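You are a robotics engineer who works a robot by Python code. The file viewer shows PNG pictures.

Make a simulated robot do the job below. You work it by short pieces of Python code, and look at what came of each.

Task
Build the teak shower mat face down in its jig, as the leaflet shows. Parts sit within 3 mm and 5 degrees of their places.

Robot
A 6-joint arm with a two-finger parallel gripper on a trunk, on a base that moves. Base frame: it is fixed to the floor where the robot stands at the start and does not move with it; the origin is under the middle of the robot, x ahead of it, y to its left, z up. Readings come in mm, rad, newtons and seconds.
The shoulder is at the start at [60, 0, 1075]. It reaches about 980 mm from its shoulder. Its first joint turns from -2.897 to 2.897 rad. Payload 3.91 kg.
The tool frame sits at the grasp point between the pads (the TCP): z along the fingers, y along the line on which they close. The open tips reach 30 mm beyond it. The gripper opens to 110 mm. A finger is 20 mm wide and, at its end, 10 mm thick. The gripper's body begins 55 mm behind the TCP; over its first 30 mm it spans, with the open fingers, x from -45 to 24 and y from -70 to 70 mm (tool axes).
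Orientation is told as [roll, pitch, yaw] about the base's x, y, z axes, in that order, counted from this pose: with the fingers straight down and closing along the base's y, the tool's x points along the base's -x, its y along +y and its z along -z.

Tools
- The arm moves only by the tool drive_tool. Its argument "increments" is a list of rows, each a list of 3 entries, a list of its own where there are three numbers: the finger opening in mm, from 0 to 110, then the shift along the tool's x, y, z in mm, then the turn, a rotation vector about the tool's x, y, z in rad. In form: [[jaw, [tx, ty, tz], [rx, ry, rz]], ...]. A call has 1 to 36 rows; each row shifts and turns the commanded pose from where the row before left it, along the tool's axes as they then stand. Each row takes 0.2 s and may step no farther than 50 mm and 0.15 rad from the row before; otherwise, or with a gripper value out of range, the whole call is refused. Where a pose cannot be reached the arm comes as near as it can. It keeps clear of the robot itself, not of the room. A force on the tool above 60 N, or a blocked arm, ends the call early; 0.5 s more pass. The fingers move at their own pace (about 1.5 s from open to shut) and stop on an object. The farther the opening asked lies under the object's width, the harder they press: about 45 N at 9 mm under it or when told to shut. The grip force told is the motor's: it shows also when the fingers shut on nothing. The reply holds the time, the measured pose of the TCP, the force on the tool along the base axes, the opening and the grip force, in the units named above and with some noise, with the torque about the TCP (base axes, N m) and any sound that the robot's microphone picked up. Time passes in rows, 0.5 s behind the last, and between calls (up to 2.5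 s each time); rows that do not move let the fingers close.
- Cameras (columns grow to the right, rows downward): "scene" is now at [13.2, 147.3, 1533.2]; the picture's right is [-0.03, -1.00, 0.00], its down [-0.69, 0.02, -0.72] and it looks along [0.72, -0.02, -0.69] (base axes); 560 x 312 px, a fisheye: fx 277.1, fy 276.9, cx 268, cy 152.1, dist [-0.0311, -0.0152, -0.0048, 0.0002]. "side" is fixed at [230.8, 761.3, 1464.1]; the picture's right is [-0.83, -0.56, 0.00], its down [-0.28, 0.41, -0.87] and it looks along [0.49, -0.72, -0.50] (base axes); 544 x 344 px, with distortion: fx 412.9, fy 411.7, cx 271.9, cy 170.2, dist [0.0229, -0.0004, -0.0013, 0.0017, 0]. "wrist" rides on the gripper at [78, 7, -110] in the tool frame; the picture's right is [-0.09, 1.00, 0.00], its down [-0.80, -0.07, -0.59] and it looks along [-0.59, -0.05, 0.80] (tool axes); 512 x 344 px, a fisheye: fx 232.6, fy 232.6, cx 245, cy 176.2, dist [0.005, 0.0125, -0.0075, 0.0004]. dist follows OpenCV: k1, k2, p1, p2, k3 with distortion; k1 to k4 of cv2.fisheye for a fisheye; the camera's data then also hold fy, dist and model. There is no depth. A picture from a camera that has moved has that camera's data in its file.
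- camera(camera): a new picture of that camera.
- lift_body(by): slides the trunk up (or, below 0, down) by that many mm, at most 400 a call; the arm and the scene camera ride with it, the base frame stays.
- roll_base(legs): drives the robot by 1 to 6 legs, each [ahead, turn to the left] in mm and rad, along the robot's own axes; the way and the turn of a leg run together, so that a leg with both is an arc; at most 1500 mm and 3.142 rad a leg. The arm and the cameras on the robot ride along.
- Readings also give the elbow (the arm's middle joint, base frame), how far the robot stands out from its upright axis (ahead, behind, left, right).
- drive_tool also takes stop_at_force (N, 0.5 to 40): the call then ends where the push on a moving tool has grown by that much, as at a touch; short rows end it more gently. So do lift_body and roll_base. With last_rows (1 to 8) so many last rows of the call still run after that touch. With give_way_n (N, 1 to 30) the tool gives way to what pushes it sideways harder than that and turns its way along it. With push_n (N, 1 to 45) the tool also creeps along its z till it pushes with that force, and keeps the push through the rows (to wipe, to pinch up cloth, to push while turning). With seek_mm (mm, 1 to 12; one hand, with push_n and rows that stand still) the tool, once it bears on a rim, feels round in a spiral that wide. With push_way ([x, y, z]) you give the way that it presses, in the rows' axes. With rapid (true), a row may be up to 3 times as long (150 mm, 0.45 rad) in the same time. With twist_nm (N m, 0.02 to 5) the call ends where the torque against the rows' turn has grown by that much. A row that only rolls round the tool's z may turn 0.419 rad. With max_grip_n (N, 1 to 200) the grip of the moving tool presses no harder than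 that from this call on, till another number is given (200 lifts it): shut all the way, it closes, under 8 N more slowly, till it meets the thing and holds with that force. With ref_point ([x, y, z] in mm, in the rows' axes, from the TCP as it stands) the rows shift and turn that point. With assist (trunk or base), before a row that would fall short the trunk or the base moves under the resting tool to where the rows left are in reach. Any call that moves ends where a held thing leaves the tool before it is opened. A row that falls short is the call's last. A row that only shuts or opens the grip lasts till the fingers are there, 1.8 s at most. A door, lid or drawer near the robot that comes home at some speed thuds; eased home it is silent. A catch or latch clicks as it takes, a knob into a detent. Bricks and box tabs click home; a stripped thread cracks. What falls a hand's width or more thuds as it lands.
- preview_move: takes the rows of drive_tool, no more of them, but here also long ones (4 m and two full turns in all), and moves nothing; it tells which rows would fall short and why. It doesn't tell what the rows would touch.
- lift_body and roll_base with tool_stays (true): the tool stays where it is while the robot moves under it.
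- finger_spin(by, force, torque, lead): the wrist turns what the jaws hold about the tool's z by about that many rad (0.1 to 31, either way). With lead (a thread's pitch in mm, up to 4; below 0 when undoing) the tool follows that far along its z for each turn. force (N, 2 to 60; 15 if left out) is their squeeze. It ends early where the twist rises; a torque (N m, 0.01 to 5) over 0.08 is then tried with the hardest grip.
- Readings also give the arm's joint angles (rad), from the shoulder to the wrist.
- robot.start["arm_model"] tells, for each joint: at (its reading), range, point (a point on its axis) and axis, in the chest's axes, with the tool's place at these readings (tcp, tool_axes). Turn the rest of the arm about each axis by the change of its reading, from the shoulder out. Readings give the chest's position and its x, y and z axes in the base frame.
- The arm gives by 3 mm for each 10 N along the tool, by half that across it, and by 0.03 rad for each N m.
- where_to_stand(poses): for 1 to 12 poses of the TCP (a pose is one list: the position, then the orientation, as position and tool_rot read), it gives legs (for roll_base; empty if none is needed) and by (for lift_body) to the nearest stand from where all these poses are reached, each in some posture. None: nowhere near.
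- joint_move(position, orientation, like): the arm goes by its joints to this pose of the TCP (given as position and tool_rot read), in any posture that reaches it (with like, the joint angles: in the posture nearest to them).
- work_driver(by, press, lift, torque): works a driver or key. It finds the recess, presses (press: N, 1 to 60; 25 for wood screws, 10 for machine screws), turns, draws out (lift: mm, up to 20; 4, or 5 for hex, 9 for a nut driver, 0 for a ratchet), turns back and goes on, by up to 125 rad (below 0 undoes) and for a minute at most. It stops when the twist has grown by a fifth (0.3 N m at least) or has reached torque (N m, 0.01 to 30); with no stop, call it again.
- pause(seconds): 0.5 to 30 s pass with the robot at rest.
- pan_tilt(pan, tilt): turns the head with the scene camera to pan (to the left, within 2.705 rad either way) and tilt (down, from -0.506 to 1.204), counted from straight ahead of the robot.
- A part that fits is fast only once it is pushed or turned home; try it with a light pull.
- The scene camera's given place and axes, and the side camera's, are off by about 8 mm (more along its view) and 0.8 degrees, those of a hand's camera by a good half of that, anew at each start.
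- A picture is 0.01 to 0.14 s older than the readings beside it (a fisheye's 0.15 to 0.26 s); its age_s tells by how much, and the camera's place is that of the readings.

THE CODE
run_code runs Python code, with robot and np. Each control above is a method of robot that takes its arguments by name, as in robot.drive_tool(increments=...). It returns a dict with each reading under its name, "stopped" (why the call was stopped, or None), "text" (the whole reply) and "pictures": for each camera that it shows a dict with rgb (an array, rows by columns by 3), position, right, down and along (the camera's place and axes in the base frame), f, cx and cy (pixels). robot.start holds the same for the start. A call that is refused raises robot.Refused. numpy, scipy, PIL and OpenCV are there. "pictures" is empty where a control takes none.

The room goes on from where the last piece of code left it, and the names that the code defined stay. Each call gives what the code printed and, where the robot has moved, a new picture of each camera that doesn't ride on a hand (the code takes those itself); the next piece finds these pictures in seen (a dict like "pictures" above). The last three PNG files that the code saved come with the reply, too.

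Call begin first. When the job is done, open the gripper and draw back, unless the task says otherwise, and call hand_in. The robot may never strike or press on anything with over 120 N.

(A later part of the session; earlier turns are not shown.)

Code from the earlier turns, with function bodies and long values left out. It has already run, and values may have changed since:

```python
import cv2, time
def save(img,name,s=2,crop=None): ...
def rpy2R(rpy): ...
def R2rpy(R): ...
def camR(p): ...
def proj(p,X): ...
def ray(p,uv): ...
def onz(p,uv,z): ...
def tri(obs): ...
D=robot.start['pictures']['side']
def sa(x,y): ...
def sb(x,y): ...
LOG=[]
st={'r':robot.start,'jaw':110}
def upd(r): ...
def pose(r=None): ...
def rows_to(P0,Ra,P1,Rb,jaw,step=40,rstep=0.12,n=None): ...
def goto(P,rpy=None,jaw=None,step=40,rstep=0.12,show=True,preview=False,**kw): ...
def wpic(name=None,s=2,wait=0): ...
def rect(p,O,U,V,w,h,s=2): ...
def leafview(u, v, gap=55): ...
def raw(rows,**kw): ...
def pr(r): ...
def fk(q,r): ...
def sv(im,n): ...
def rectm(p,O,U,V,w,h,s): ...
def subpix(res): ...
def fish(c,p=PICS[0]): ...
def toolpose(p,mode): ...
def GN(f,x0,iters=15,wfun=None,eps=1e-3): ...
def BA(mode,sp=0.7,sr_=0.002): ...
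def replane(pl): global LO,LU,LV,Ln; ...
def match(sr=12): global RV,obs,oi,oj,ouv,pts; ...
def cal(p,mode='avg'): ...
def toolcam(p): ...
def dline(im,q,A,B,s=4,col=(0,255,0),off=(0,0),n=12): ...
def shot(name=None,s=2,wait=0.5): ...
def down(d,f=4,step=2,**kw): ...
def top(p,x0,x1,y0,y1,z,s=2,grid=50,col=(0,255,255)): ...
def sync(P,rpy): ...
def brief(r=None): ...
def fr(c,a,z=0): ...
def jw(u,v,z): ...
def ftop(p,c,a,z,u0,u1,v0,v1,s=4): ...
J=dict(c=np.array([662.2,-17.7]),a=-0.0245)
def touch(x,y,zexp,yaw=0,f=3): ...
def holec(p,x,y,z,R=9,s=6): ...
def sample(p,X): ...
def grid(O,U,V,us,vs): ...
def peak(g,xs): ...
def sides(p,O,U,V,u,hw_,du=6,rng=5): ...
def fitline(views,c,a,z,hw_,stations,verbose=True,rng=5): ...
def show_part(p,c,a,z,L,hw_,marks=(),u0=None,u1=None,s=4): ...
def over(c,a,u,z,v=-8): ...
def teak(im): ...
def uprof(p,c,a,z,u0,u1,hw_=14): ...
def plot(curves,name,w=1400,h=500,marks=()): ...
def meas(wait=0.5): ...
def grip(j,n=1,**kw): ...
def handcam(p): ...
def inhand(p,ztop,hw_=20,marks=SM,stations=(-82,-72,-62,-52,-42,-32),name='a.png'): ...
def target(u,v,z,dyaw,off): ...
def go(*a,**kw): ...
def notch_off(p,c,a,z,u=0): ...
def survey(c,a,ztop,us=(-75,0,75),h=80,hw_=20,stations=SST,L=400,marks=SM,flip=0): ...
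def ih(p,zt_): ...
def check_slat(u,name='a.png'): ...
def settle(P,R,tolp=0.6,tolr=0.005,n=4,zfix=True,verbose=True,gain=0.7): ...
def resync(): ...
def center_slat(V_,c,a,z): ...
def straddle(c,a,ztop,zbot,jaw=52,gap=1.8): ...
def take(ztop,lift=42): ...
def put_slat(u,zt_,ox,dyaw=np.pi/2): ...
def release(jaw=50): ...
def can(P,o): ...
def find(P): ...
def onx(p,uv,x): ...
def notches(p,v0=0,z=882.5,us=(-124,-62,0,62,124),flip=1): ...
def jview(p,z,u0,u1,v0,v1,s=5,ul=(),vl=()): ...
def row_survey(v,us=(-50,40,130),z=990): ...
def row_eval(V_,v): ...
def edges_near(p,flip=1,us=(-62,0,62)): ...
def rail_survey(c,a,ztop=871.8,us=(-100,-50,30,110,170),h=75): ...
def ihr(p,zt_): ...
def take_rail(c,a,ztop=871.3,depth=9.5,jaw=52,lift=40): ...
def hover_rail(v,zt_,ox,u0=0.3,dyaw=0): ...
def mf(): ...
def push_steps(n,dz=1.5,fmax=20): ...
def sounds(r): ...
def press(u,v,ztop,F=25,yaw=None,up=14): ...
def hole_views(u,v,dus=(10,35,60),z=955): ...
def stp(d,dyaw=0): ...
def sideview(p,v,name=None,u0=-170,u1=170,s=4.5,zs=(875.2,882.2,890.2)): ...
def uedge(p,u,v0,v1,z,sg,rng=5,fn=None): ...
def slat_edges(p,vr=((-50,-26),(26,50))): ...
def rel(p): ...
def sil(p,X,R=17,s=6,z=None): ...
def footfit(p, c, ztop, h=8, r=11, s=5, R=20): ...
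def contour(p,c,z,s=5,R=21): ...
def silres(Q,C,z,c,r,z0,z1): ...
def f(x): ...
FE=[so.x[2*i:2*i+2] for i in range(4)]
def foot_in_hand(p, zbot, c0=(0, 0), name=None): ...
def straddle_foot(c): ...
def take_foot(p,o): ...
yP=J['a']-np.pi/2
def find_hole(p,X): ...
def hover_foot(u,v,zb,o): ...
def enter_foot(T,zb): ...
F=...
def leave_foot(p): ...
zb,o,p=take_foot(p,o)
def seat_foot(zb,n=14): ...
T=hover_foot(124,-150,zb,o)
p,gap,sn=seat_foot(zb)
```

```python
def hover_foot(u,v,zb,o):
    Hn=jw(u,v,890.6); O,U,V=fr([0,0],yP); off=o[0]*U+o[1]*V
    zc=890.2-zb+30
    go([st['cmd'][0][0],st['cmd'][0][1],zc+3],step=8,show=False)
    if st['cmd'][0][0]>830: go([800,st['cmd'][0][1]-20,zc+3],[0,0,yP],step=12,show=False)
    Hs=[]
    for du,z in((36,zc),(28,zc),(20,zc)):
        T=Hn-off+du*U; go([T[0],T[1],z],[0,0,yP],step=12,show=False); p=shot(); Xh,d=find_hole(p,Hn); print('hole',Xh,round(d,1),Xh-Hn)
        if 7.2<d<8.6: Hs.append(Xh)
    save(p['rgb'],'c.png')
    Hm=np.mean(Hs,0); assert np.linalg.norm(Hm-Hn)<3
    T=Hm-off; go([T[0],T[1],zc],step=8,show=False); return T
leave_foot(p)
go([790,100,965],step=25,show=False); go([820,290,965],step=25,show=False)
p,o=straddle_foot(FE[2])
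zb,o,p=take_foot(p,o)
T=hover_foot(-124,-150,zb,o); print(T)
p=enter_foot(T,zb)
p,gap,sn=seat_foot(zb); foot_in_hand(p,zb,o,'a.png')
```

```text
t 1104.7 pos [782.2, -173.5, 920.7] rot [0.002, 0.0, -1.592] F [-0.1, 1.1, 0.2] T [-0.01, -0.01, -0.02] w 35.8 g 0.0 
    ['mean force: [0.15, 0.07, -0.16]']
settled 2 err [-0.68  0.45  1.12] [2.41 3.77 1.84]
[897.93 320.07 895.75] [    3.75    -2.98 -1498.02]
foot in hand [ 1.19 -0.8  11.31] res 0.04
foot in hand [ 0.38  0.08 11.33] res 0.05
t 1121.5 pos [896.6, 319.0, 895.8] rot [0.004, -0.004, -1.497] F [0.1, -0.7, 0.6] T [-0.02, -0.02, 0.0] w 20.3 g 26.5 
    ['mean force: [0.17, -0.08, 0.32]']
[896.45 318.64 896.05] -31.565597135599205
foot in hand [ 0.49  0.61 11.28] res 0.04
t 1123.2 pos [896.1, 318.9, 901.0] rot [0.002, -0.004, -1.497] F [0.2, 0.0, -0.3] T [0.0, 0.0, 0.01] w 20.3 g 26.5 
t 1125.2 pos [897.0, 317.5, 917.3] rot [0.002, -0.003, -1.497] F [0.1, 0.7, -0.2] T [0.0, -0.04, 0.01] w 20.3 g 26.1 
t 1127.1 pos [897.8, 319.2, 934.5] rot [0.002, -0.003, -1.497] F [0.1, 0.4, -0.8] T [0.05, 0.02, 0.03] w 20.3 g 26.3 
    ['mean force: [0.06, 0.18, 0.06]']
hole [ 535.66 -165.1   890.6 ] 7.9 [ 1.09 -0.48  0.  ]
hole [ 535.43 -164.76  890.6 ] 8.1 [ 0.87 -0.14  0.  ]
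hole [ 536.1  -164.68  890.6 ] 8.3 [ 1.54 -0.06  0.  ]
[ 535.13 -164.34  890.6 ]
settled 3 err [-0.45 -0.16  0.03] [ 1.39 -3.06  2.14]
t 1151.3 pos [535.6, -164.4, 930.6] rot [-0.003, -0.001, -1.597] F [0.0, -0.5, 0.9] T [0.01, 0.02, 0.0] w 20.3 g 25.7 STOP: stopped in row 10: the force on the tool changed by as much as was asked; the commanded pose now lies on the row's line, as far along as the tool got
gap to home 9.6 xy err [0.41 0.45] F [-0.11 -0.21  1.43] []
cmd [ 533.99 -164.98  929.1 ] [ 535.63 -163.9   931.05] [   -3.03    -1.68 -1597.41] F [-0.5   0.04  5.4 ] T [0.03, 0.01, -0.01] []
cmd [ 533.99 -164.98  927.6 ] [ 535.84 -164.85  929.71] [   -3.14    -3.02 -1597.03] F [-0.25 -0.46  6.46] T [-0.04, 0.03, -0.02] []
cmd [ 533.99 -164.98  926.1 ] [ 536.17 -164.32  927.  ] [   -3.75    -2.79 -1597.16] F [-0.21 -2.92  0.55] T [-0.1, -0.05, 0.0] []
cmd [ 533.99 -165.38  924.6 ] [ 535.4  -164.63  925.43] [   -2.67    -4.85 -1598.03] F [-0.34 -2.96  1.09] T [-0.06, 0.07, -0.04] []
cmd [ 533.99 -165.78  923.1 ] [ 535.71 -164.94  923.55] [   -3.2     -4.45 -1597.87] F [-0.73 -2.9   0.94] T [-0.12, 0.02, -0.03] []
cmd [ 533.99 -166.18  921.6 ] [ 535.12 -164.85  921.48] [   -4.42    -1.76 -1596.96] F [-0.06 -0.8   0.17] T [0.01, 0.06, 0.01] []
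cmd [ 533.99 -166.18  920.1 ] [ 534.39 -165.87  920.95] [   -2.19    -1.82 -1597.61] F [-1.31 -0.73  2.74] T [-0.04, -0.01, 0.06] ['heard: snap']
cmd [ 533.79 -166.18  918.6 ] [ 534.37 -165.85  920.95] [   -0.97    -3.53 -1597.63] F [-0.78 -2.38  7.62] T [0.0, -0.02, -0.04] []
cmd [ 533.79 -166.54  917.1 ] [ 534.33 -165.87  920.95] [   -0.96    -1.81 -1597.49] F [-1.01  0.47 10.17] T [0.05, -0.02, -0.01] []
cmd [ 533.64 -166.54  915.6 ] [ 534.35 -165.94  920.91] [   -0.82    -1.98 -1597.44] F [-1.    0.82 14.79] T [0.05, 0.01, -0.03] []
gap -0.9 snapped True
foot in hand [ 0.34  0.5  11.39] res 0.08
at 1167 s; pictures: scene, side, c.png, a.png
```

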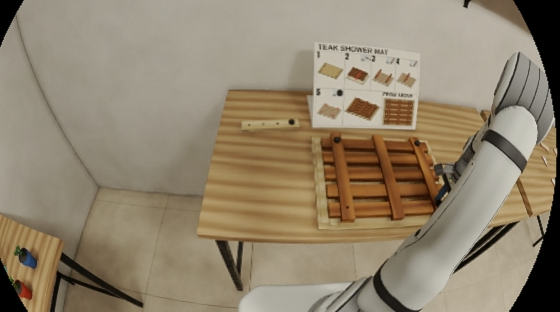

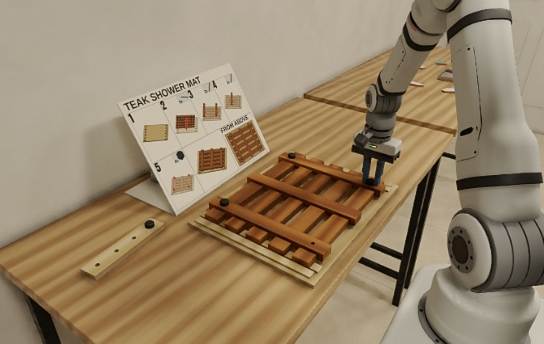

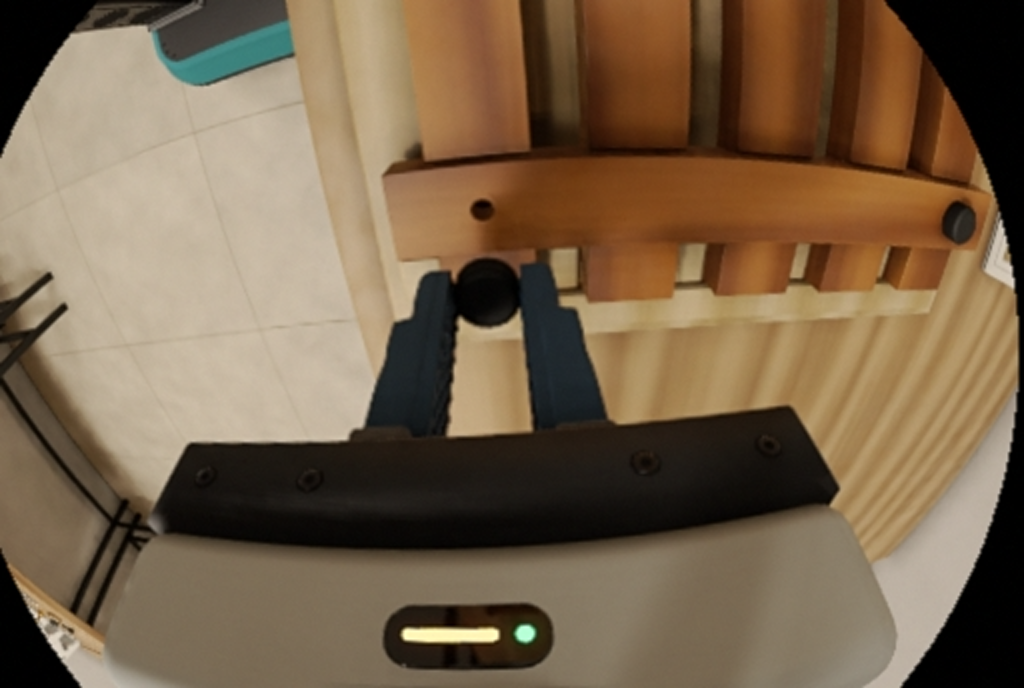

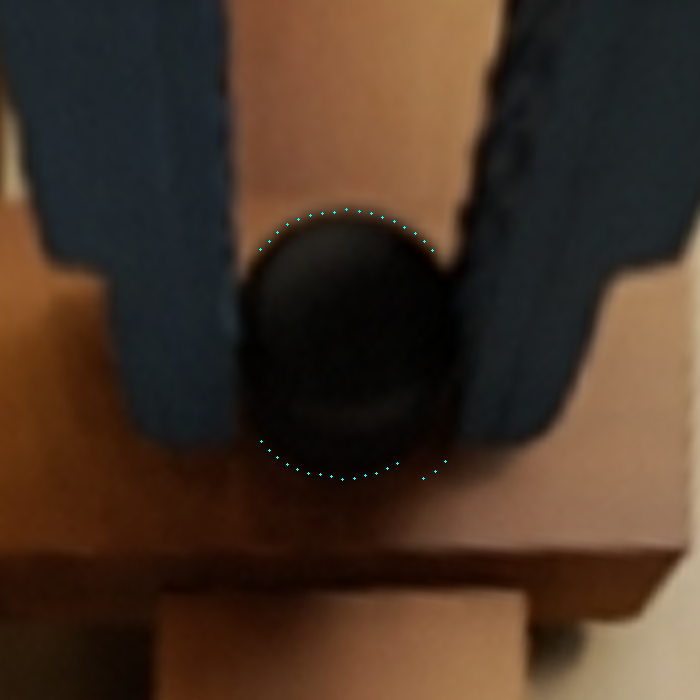

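```python
leave_foot(p)
go([700,50,968],step=25,show=False); go([820,290,965],step=25,show=False)
can([542,135,955],[0,0,yP]); can([542,135,912],[0,0,yP])
p,o=straddle_foot(FE[3])
zb,o,p=take_foot(p,o)
T=hover_foot(-124,150,zb,o); print(T)
p=enter_foot(T,zb)
p,gap,sn=seat_foot(zb); foot_in_hand(p,zb,o,'a.png')
```

```text
t 1168.7 pos [533.7, -167.0, 920.7] rot [-0.002, -0.001, -1.598] F [-0.6, -1.2, -0.1] T [0.02, 0.05, 0.02] w 35.8 g 0.0 
    ['mean force: [-0.07, 0.12, 0.66]']
[542, 135, 955] every row is in reach
[542, 135, 912] every row is in reach
settled 1 err [-0.43  0.17  1.07] [2.06 1.63 2.44]
[900.66 270.   896.6 ] [    0.11    -1.64 -1498.06]
foot in hand [ 1.51  0.14 11.31] res 0.05
foot in hand [ 0.5  -0.01 11.29] res 0.04
t 1185.2 pos [901.8, 269.9, 896.5] rot [0.0, -0.002, -1.499] F [0.7, 0.3, -0.1] T [0.0, 0.0, 0.02] w 20.5 g 26.4 
    ['mean force: [0.07, -0.06, 0.11]']
[901.64 270.69 896.75] -32.22264509942727
foot in hand [ 0.56  0.64 11.26] res 0.06
t 1186.9 pos [900.5, 269.1, 903.3] rot [0.0, -0.002, -1.499] F [-0.2, -1.0, -0.5] T [0.03, 0.02, 0.03] w 20.5 g 25.8 
t 1188.9 pos [900.5, 268.9, 918.0] rot [0.0, -0.002, -1.499] F [0.1, -0.4, -0.1] T [-0.01, 0.0, 0.0] w 20.5 g 26.2 
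t 1190.9 pos [900.1, 267.8, 937.6] rot [0.0, -0.002, -1.499] F [-0.2, 0.5, 0.4] T [0.02, -0.02, -0.01] w 20.5 g 26.9 
    ['mean force: [0.21, 0.08, 0.07]']
hole [542.74 135.77 890.6 ] 8.0 [0.82 0.47 0.  ]
hole [542.71 134.14 890.6 ] 8.0 [ 0.79 -1.16  0.  ]
hole [543.42 134.86 890.6 ] 8.0 [ 1.5  -0.43  0.  ]
[542.33 135.5  890.6 ]
settled 5 err [-0.6  -0.54 -0.45] [ 2.53  1.68 -2.95]
t 1212.0 pos [541.2, 133.3, 930.9] rot [0.0, -0.003, -1.592] F [0.0, -0.9, 0.9] T [-0.03, 0.02, 0.01] w 20.5 g 26.6 STOP: stopped in row 11: the force on the tool changed by as much as was asked; the commanded pose now lies on the row's line, as far along as the tool got
gap to home 8.1 xy err [-0.36 -0.9 ] F [-0.15 -0.75  0.58] []
cmd [541.18 134.98 929.4 ] [542.87 134.89 930.16] [   -0.29    -2.97 -1592.29] F [-0.89 -0.68  0.12] T [-0.04, 0.01, -0.01] []
cmd [541.18 134.98 927.9 ] [542.25 134.52 927.18] [    0.98    -3.63 -1591.74] F [-0.2  -0.75  0.18] T [-0.02, 0.01, 0.01] []
cmd [541.18 134.98 926.4 ] [542.92 134.7  925.35] [    0.58    -3.84 -1592.25] F [-0.06 -1.18  0.35] T [-0.02, 0.06, 0.02] []
cmd [541.18 134.8  924.9 ] [542.52 134.55 924.05] [    0.4     -2.84 -1591.94] F [-0.08 -0.26 -0.05] T [-0.01, 0.02, 0.02] []
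cmd [541.18 134.8  923.4 ] [542.97 134.5  922.7 ] [    1.28    -2.31 -1591.94] F [-0.37 -0.93  0.18] T [-0.01, -0.02, 0.01] []
cmd [541.18 134.66 921.9 ] [542.68 134.1  922.49] [    2.48    -3.79 -1591.99] F [-0.65 -3.66  6.22] T [-0.03, 0.07, 0.0] ['heard: snap']
cmd [541.18 134.26 920.4 ] [542.79 134.09 922.48] [    0.56    -2.02 -1591.89] F [-2.63 -0.27  9.21] T [0.02, 0.08, 0.01] []
cmd [540.79 134.26 918.9 ] [542.71 134.04 922.47] [    3.07    -1.97 -1591.9 ] F [-1.08 -0.01 14.79] T [-0.01, 0.05, -0.04] []
gap 0.0 snapped True
foot in hand [ 0.49  0.64 11.34] res 0.07
at 1226 s; pictures: scene, side, c.png, a.png
```

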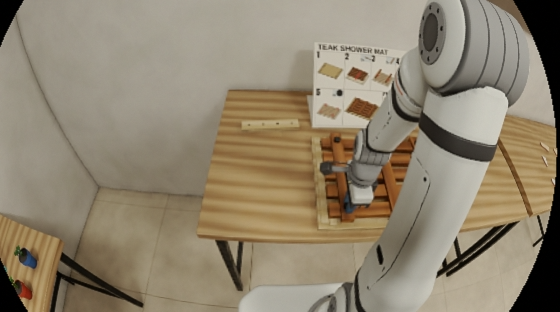

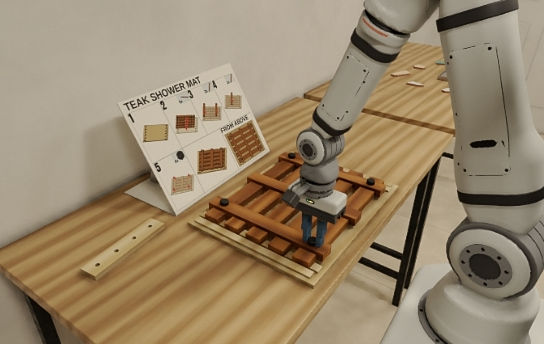

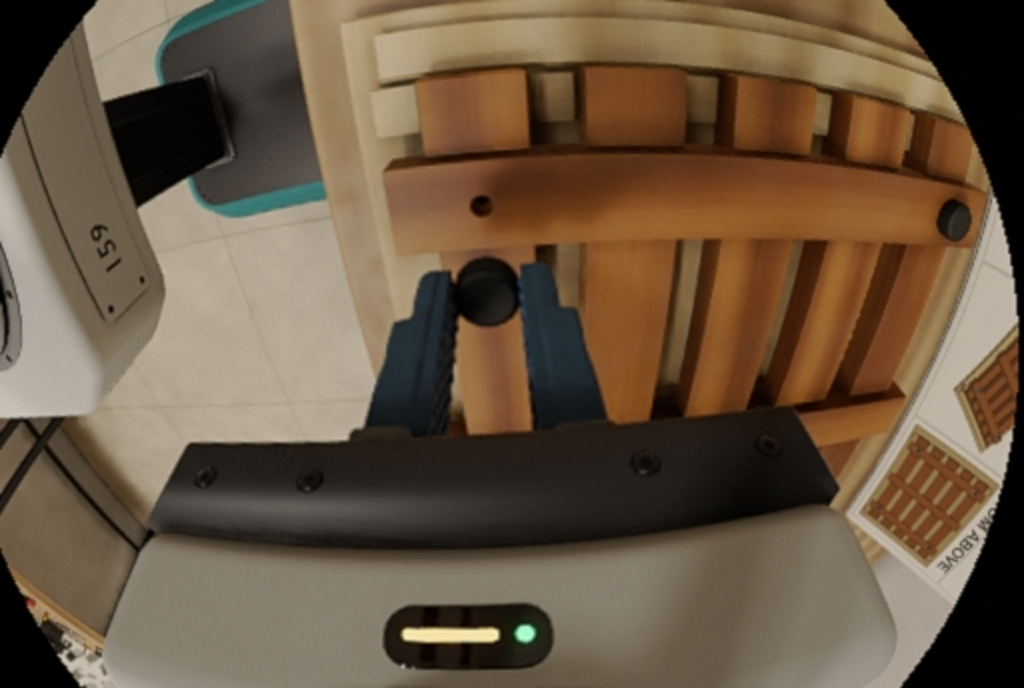

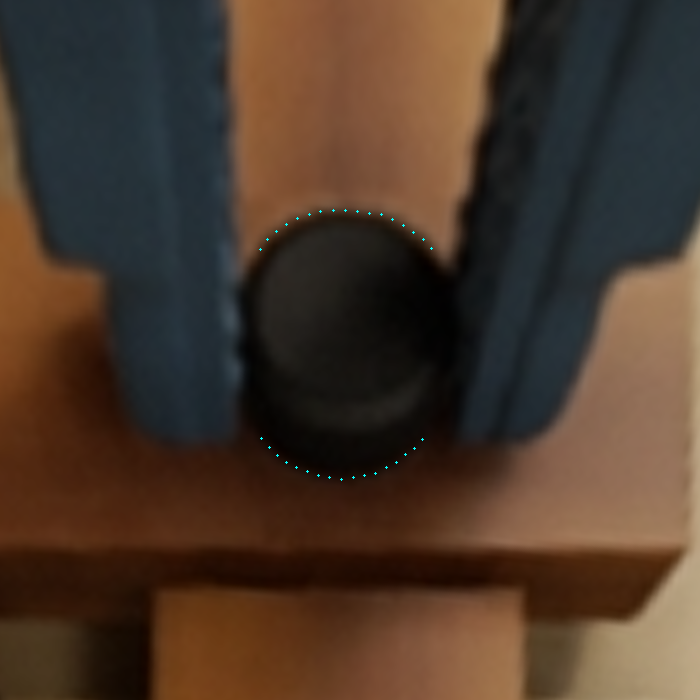

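```python
leave_foot(p)
go(jw(0,0,970),[0,0,J['a']-0.002],jaw=50,step=25,show=False); resync()
p=straddle(jw(0.5,-0.3,0)[:2],J['a']-0.002,890.2,890.2-6,jaw=50,gap=0)
grip(0,2,max_grip_n=200); print(mf()); z0=shot()['P'][2]
for i in range(3):
    p,F=stp([0,0,1.0])
    if F[2]<-5 or p['P'][2]-z0>1.8: break
```

```text
t 1227.2 pos [541.9, 134.8, 921.1] rot [0.0, -0.003, -1.592] F [0.6, 0.0, -0.7] T [0.04, 0.02, 0.03] w 35.5 g 0.1 
    ['mean force: [-0.11, -0.05, 0.99]']
settled 1 err [0.06 0.52 0.33] [-1.63 -1.95 -1.15]
t 1237.2 pos [663.6, -18.3, 915.4] rot [0.0, 0.001, -0.026] F [-0.4, -0.9, 0.4] T [0.0, 0.01, 0.0] w 49.6 g 0.0 
[662.67 -18.52 915.37] [  0.56   1.49 -26.31]
t 1238.7 pos [663.8, -18.2, 915.6] rot [0.0, 0.001, -0.026] F [-0.1, -0.5, 0.8] T [-0.03, 0.0, 0.03] w 35.4 g 44.9 
    ['mean force: [0.06, -0.31, 0.15]']
[ 0.04  0.02 -0.06]
cmd [661.95 -17.86 915.42] [663.05 -18.62 915.5 ] [  0.57   1.65 -26.31] F [0.24 0.33 0.03] T [0.02, -0.02, 0.0] []
cmd [661.95 -17.86 916.42] [662.23 -17.91 916.38] [  1.55   1.93 -25.64] F [-0.18  0.15  0.05] T [-0.02, -0.01, 0.03] []
cmd [661.95 -17.86 917.42] [662.7  -19.   917.59] [  0.28   0.19 -26.34] F [ 0.95  0.07 -1.52] T [0.01, -0.02, -0.02] []
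at 1244 s; pictures: scene, side, c.png
```

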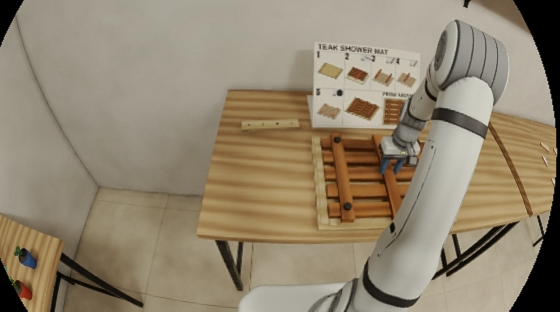

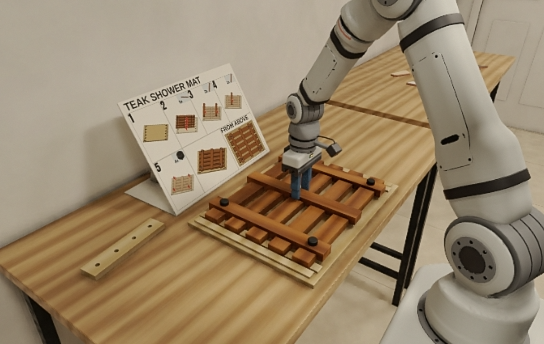

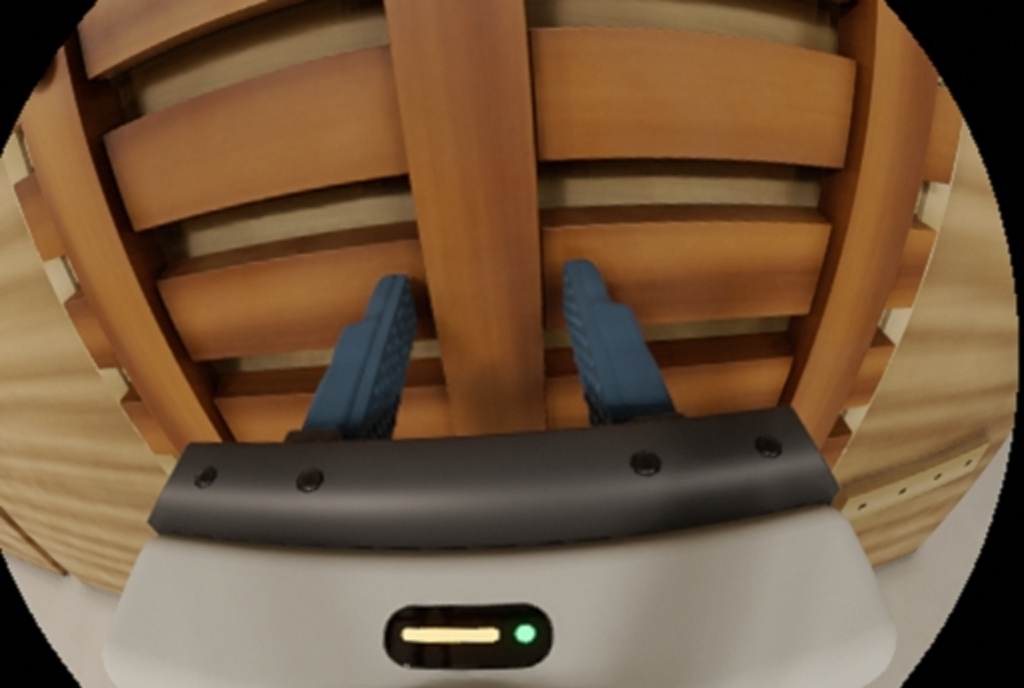

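```python
for i in range(5):
    p,F=stp([0,0,-1.2])
    if F[2]>3: break
go([*st['cmd'][0][:2],p['P'][2]],step=2,show=False)
grip(50,2); go(st['cmd'][0]+[0,0,25],step=5,show=False)
go(st['cmd'][0],jaw=0,hold=2,show=False)
press(0,0,890.3,F=50)
```

```text
cmd [661.95 -17.86 916.22] [663.14 -18.59 915.89] [  1.1    1.74 -26.65] F [-0.13  0.07 -1.71] T [-0.01, 0.0, 0.0] []
cmd [661.95 -17.86 915.02] [662.75 -18.21 915.39] [  0.94   3.07 -26.2 ] F [ 0.16 -0.1  -1.34] T [-0.01, -0.01, -0.02] []
cmd [661.95 -17.86 913.82] [662.21 -18.83 914.01] [  0.52   1.63 -26.35] F [ 0.36  0.04 -0.04] T [-0.01, 0.15, -0.02] []
cmd [661.95 -17.86 912.62] [662.17 -18.85 913.97] [  0.46   1.49 -26.59] F [-0.5   0.18  3.34] T [0.04, -0.24, 0.09] []
t 1250.4 pos [663.3, -19.1, 915.1] rot [0.0, 0.001, -0.026] F [0.4, 0.3, 0.0] T [0.0, 0.02, -0.01] w 50.3 g 0.0 
    ['mean force: [-0.16, -0.01, -0.04]']
press 0 0 touch 889.4 pressed 889.6 F [-1.23  1.97 42.49] []
at 1262 s; pictures: scene, side
```

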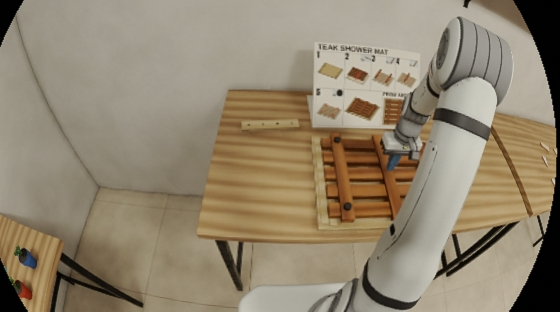

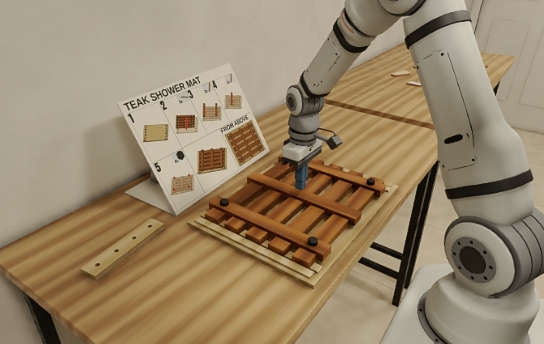

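```python
go(st['cmd'][0]+[0,0,20],show=False)
for v in(-150,150):
    go(jw(0,v,955),step=25,show=False); press(0,v,890.3,F=50); go(st['cmd'][0]+[0,0,20],show=False)
for u,v in[(124,150),(-124,150),(-124,-150),(124,-150)]:
    go(jw(u,v,962),step=25,show=False); press(u,v,900.5,F=18); go(st['cmd'][0]+[0,0,20],show=False)
```

```text
press 0 -150 touch 890.0 pressed 889.6 F [-2.41  2.22 38.95] []
press 0 150 touch 890.5 pressed 890.3 F [-3.54  0.36 42.09] []
press 124 150 touch 901.7 pressed 901.0 F [ 1.12 -0.18 13.17] []
press -124 150 touch 901.3 pressed 901.1 F [-1.61  0.26 18.59] []
press -124 -150 touch 901.3 pressed 901.1 F [-0.72  1.22 15.25] []
press 124 -150 touch 900.7 pressed 900.7 F [-1.12  0.86 11.9 ] []
at 1329 s; pictures: scene, side
```

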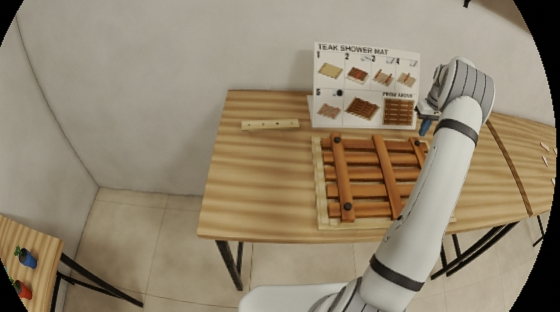

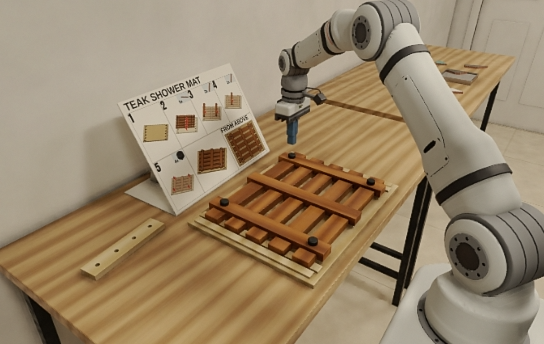

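```python
go([720,-100,1050],jaw=110,show=False)
go([620,-25,1130],[0,0,J['a']],show=False); pF=shot()
im=cv2.resize(pF['rgb'],None,fx=4,fy=4,interpolation=cv2.INTER_CUBIC)
def box(im,q,u0,u1,v0,v1,z,col):
    C=[jw(u0,v0,z),jw(u1,v0,z),jw(u1,v1,z),jw(u0,v1,z)]
    for i in range(4): dline(im,q,C[i],C[(i+1)%4],4,col,n=24)
for k in range(-2,3): box(im,pF,k*62-20,k*62+20,-200,200,882.7,(0,255,255))
for v in(-150,0,150): box(im,pF,-160,160,v-18,v+18,890.7,(0,255,0))
for u in(-124,124):
    for v in(-150,150):
        x,y=(proj(pF,jw(u,v,901))[0]+.5)*4-.5; cv2.circle(im,(int(x),int(y)),2,(255,0,0),-1)
sv(im[:860,300:1700],'a.png')
go([520,150,1130],[0,0,0],show=False); go([430,330,1130],[0,0,0]); print(st['r']['width'])
upd(robot.pan_tilt(pan=-0.25,tilt=0.85)); upd(robot.pause(seconds=2))
ps=robot.camera(camera='side')['pictures']['side']; save(ps['rgb'],'b.png',4,(60,60,440,330))
df=cv2.absdiff(ps['rgb'],D['rgb']); save(np.clip(df.astype(int)*3,0,255).astype(np.uint8),'c.png',2)
print('max force seen',max(np.linalg.norm(r['ft_force']) for r in LOG))
```

```text
t 1335.6 pos [431.2, 329.9, 1130.7] rot [0.0, 0.001, -0.001] F [-0.7, 0.8, 0.7] T [0.04, 0.02, -0.03] w 110.0 g 0.0 
110.0
max force seen 43.583253664681806
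at 1339 s; pictures: scene, side, a.png, b.png, c.png
```

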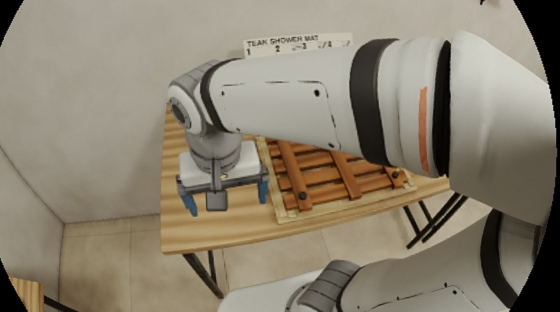

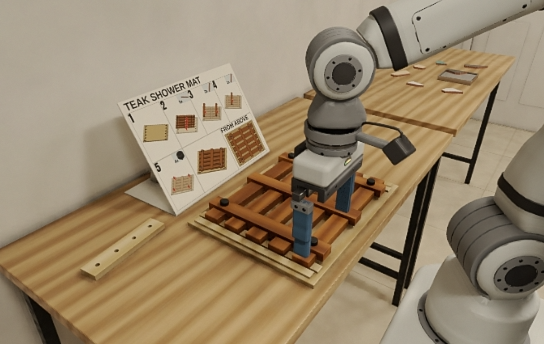

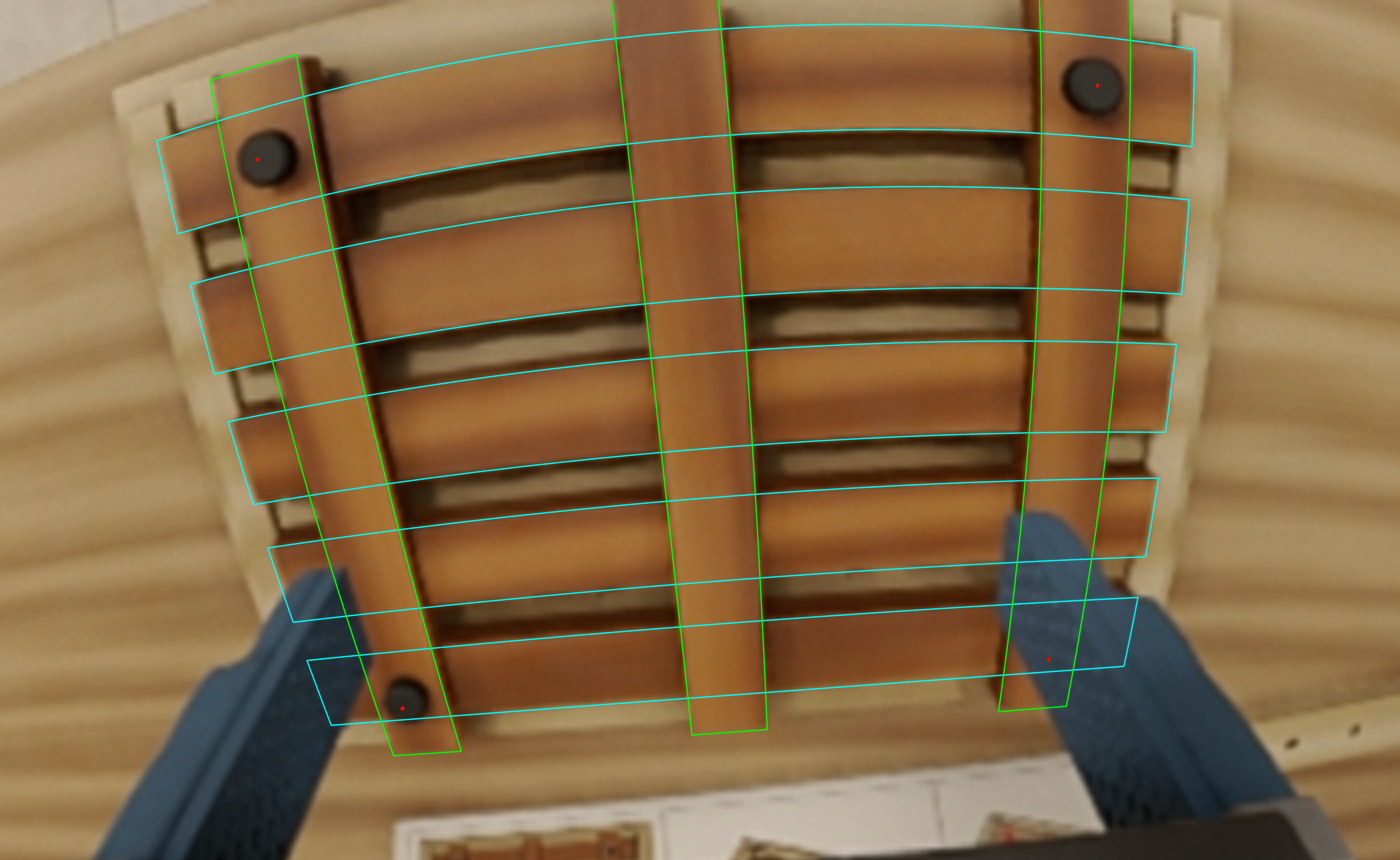

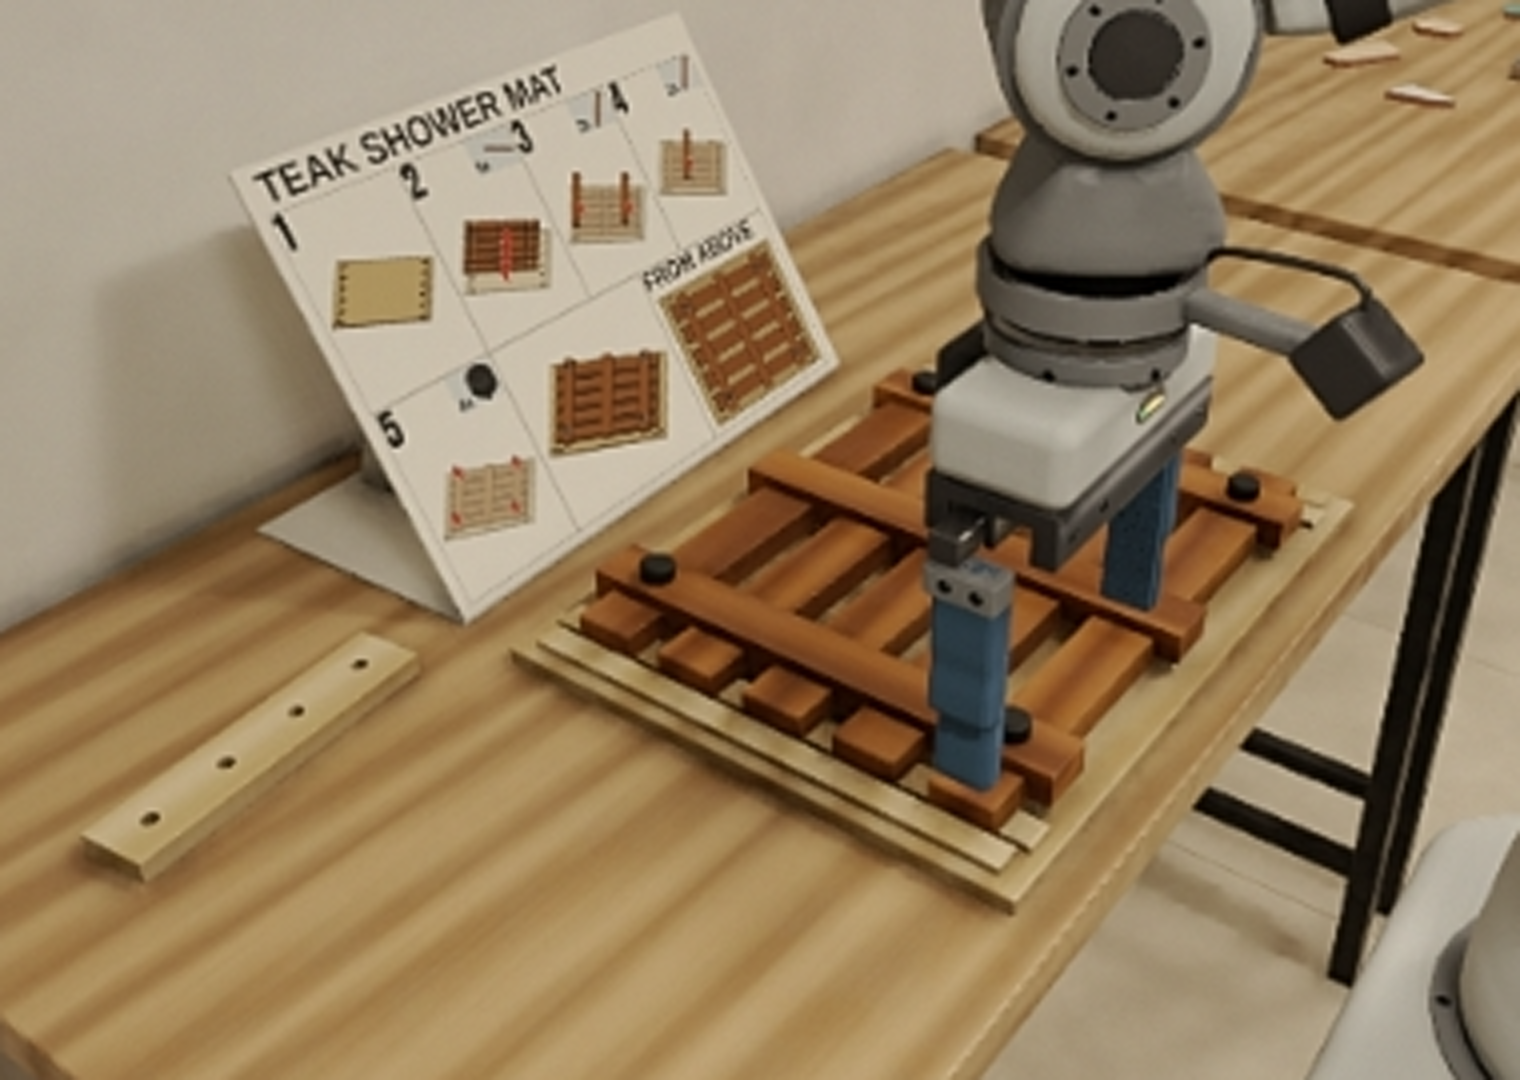

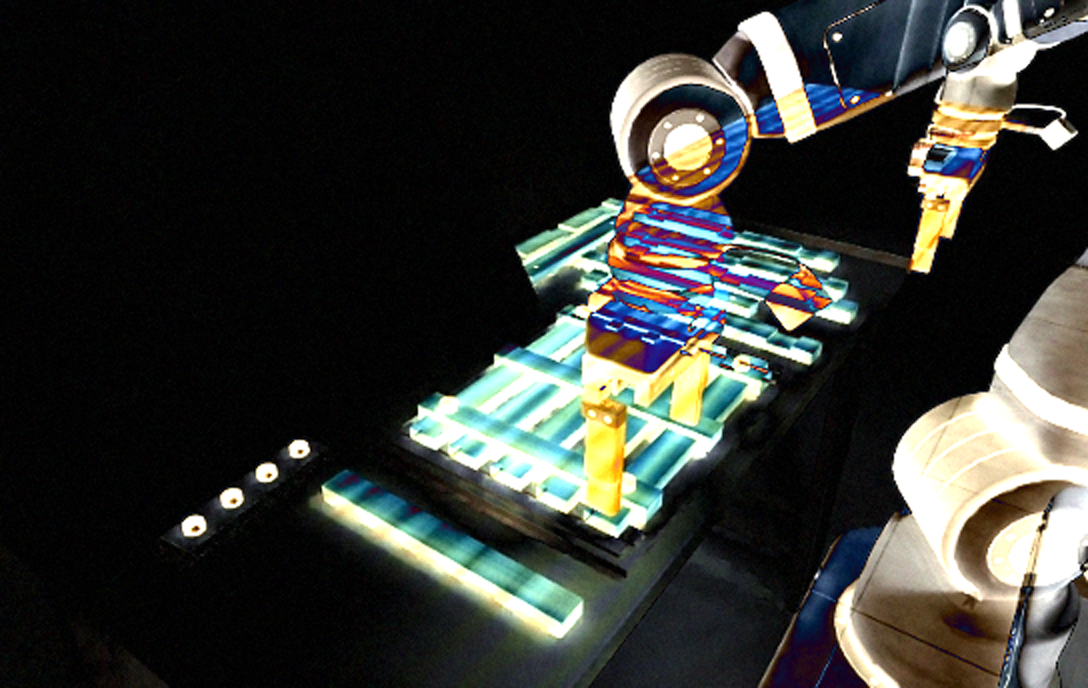

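Request:
hand_in()

```text
Handed in.
```

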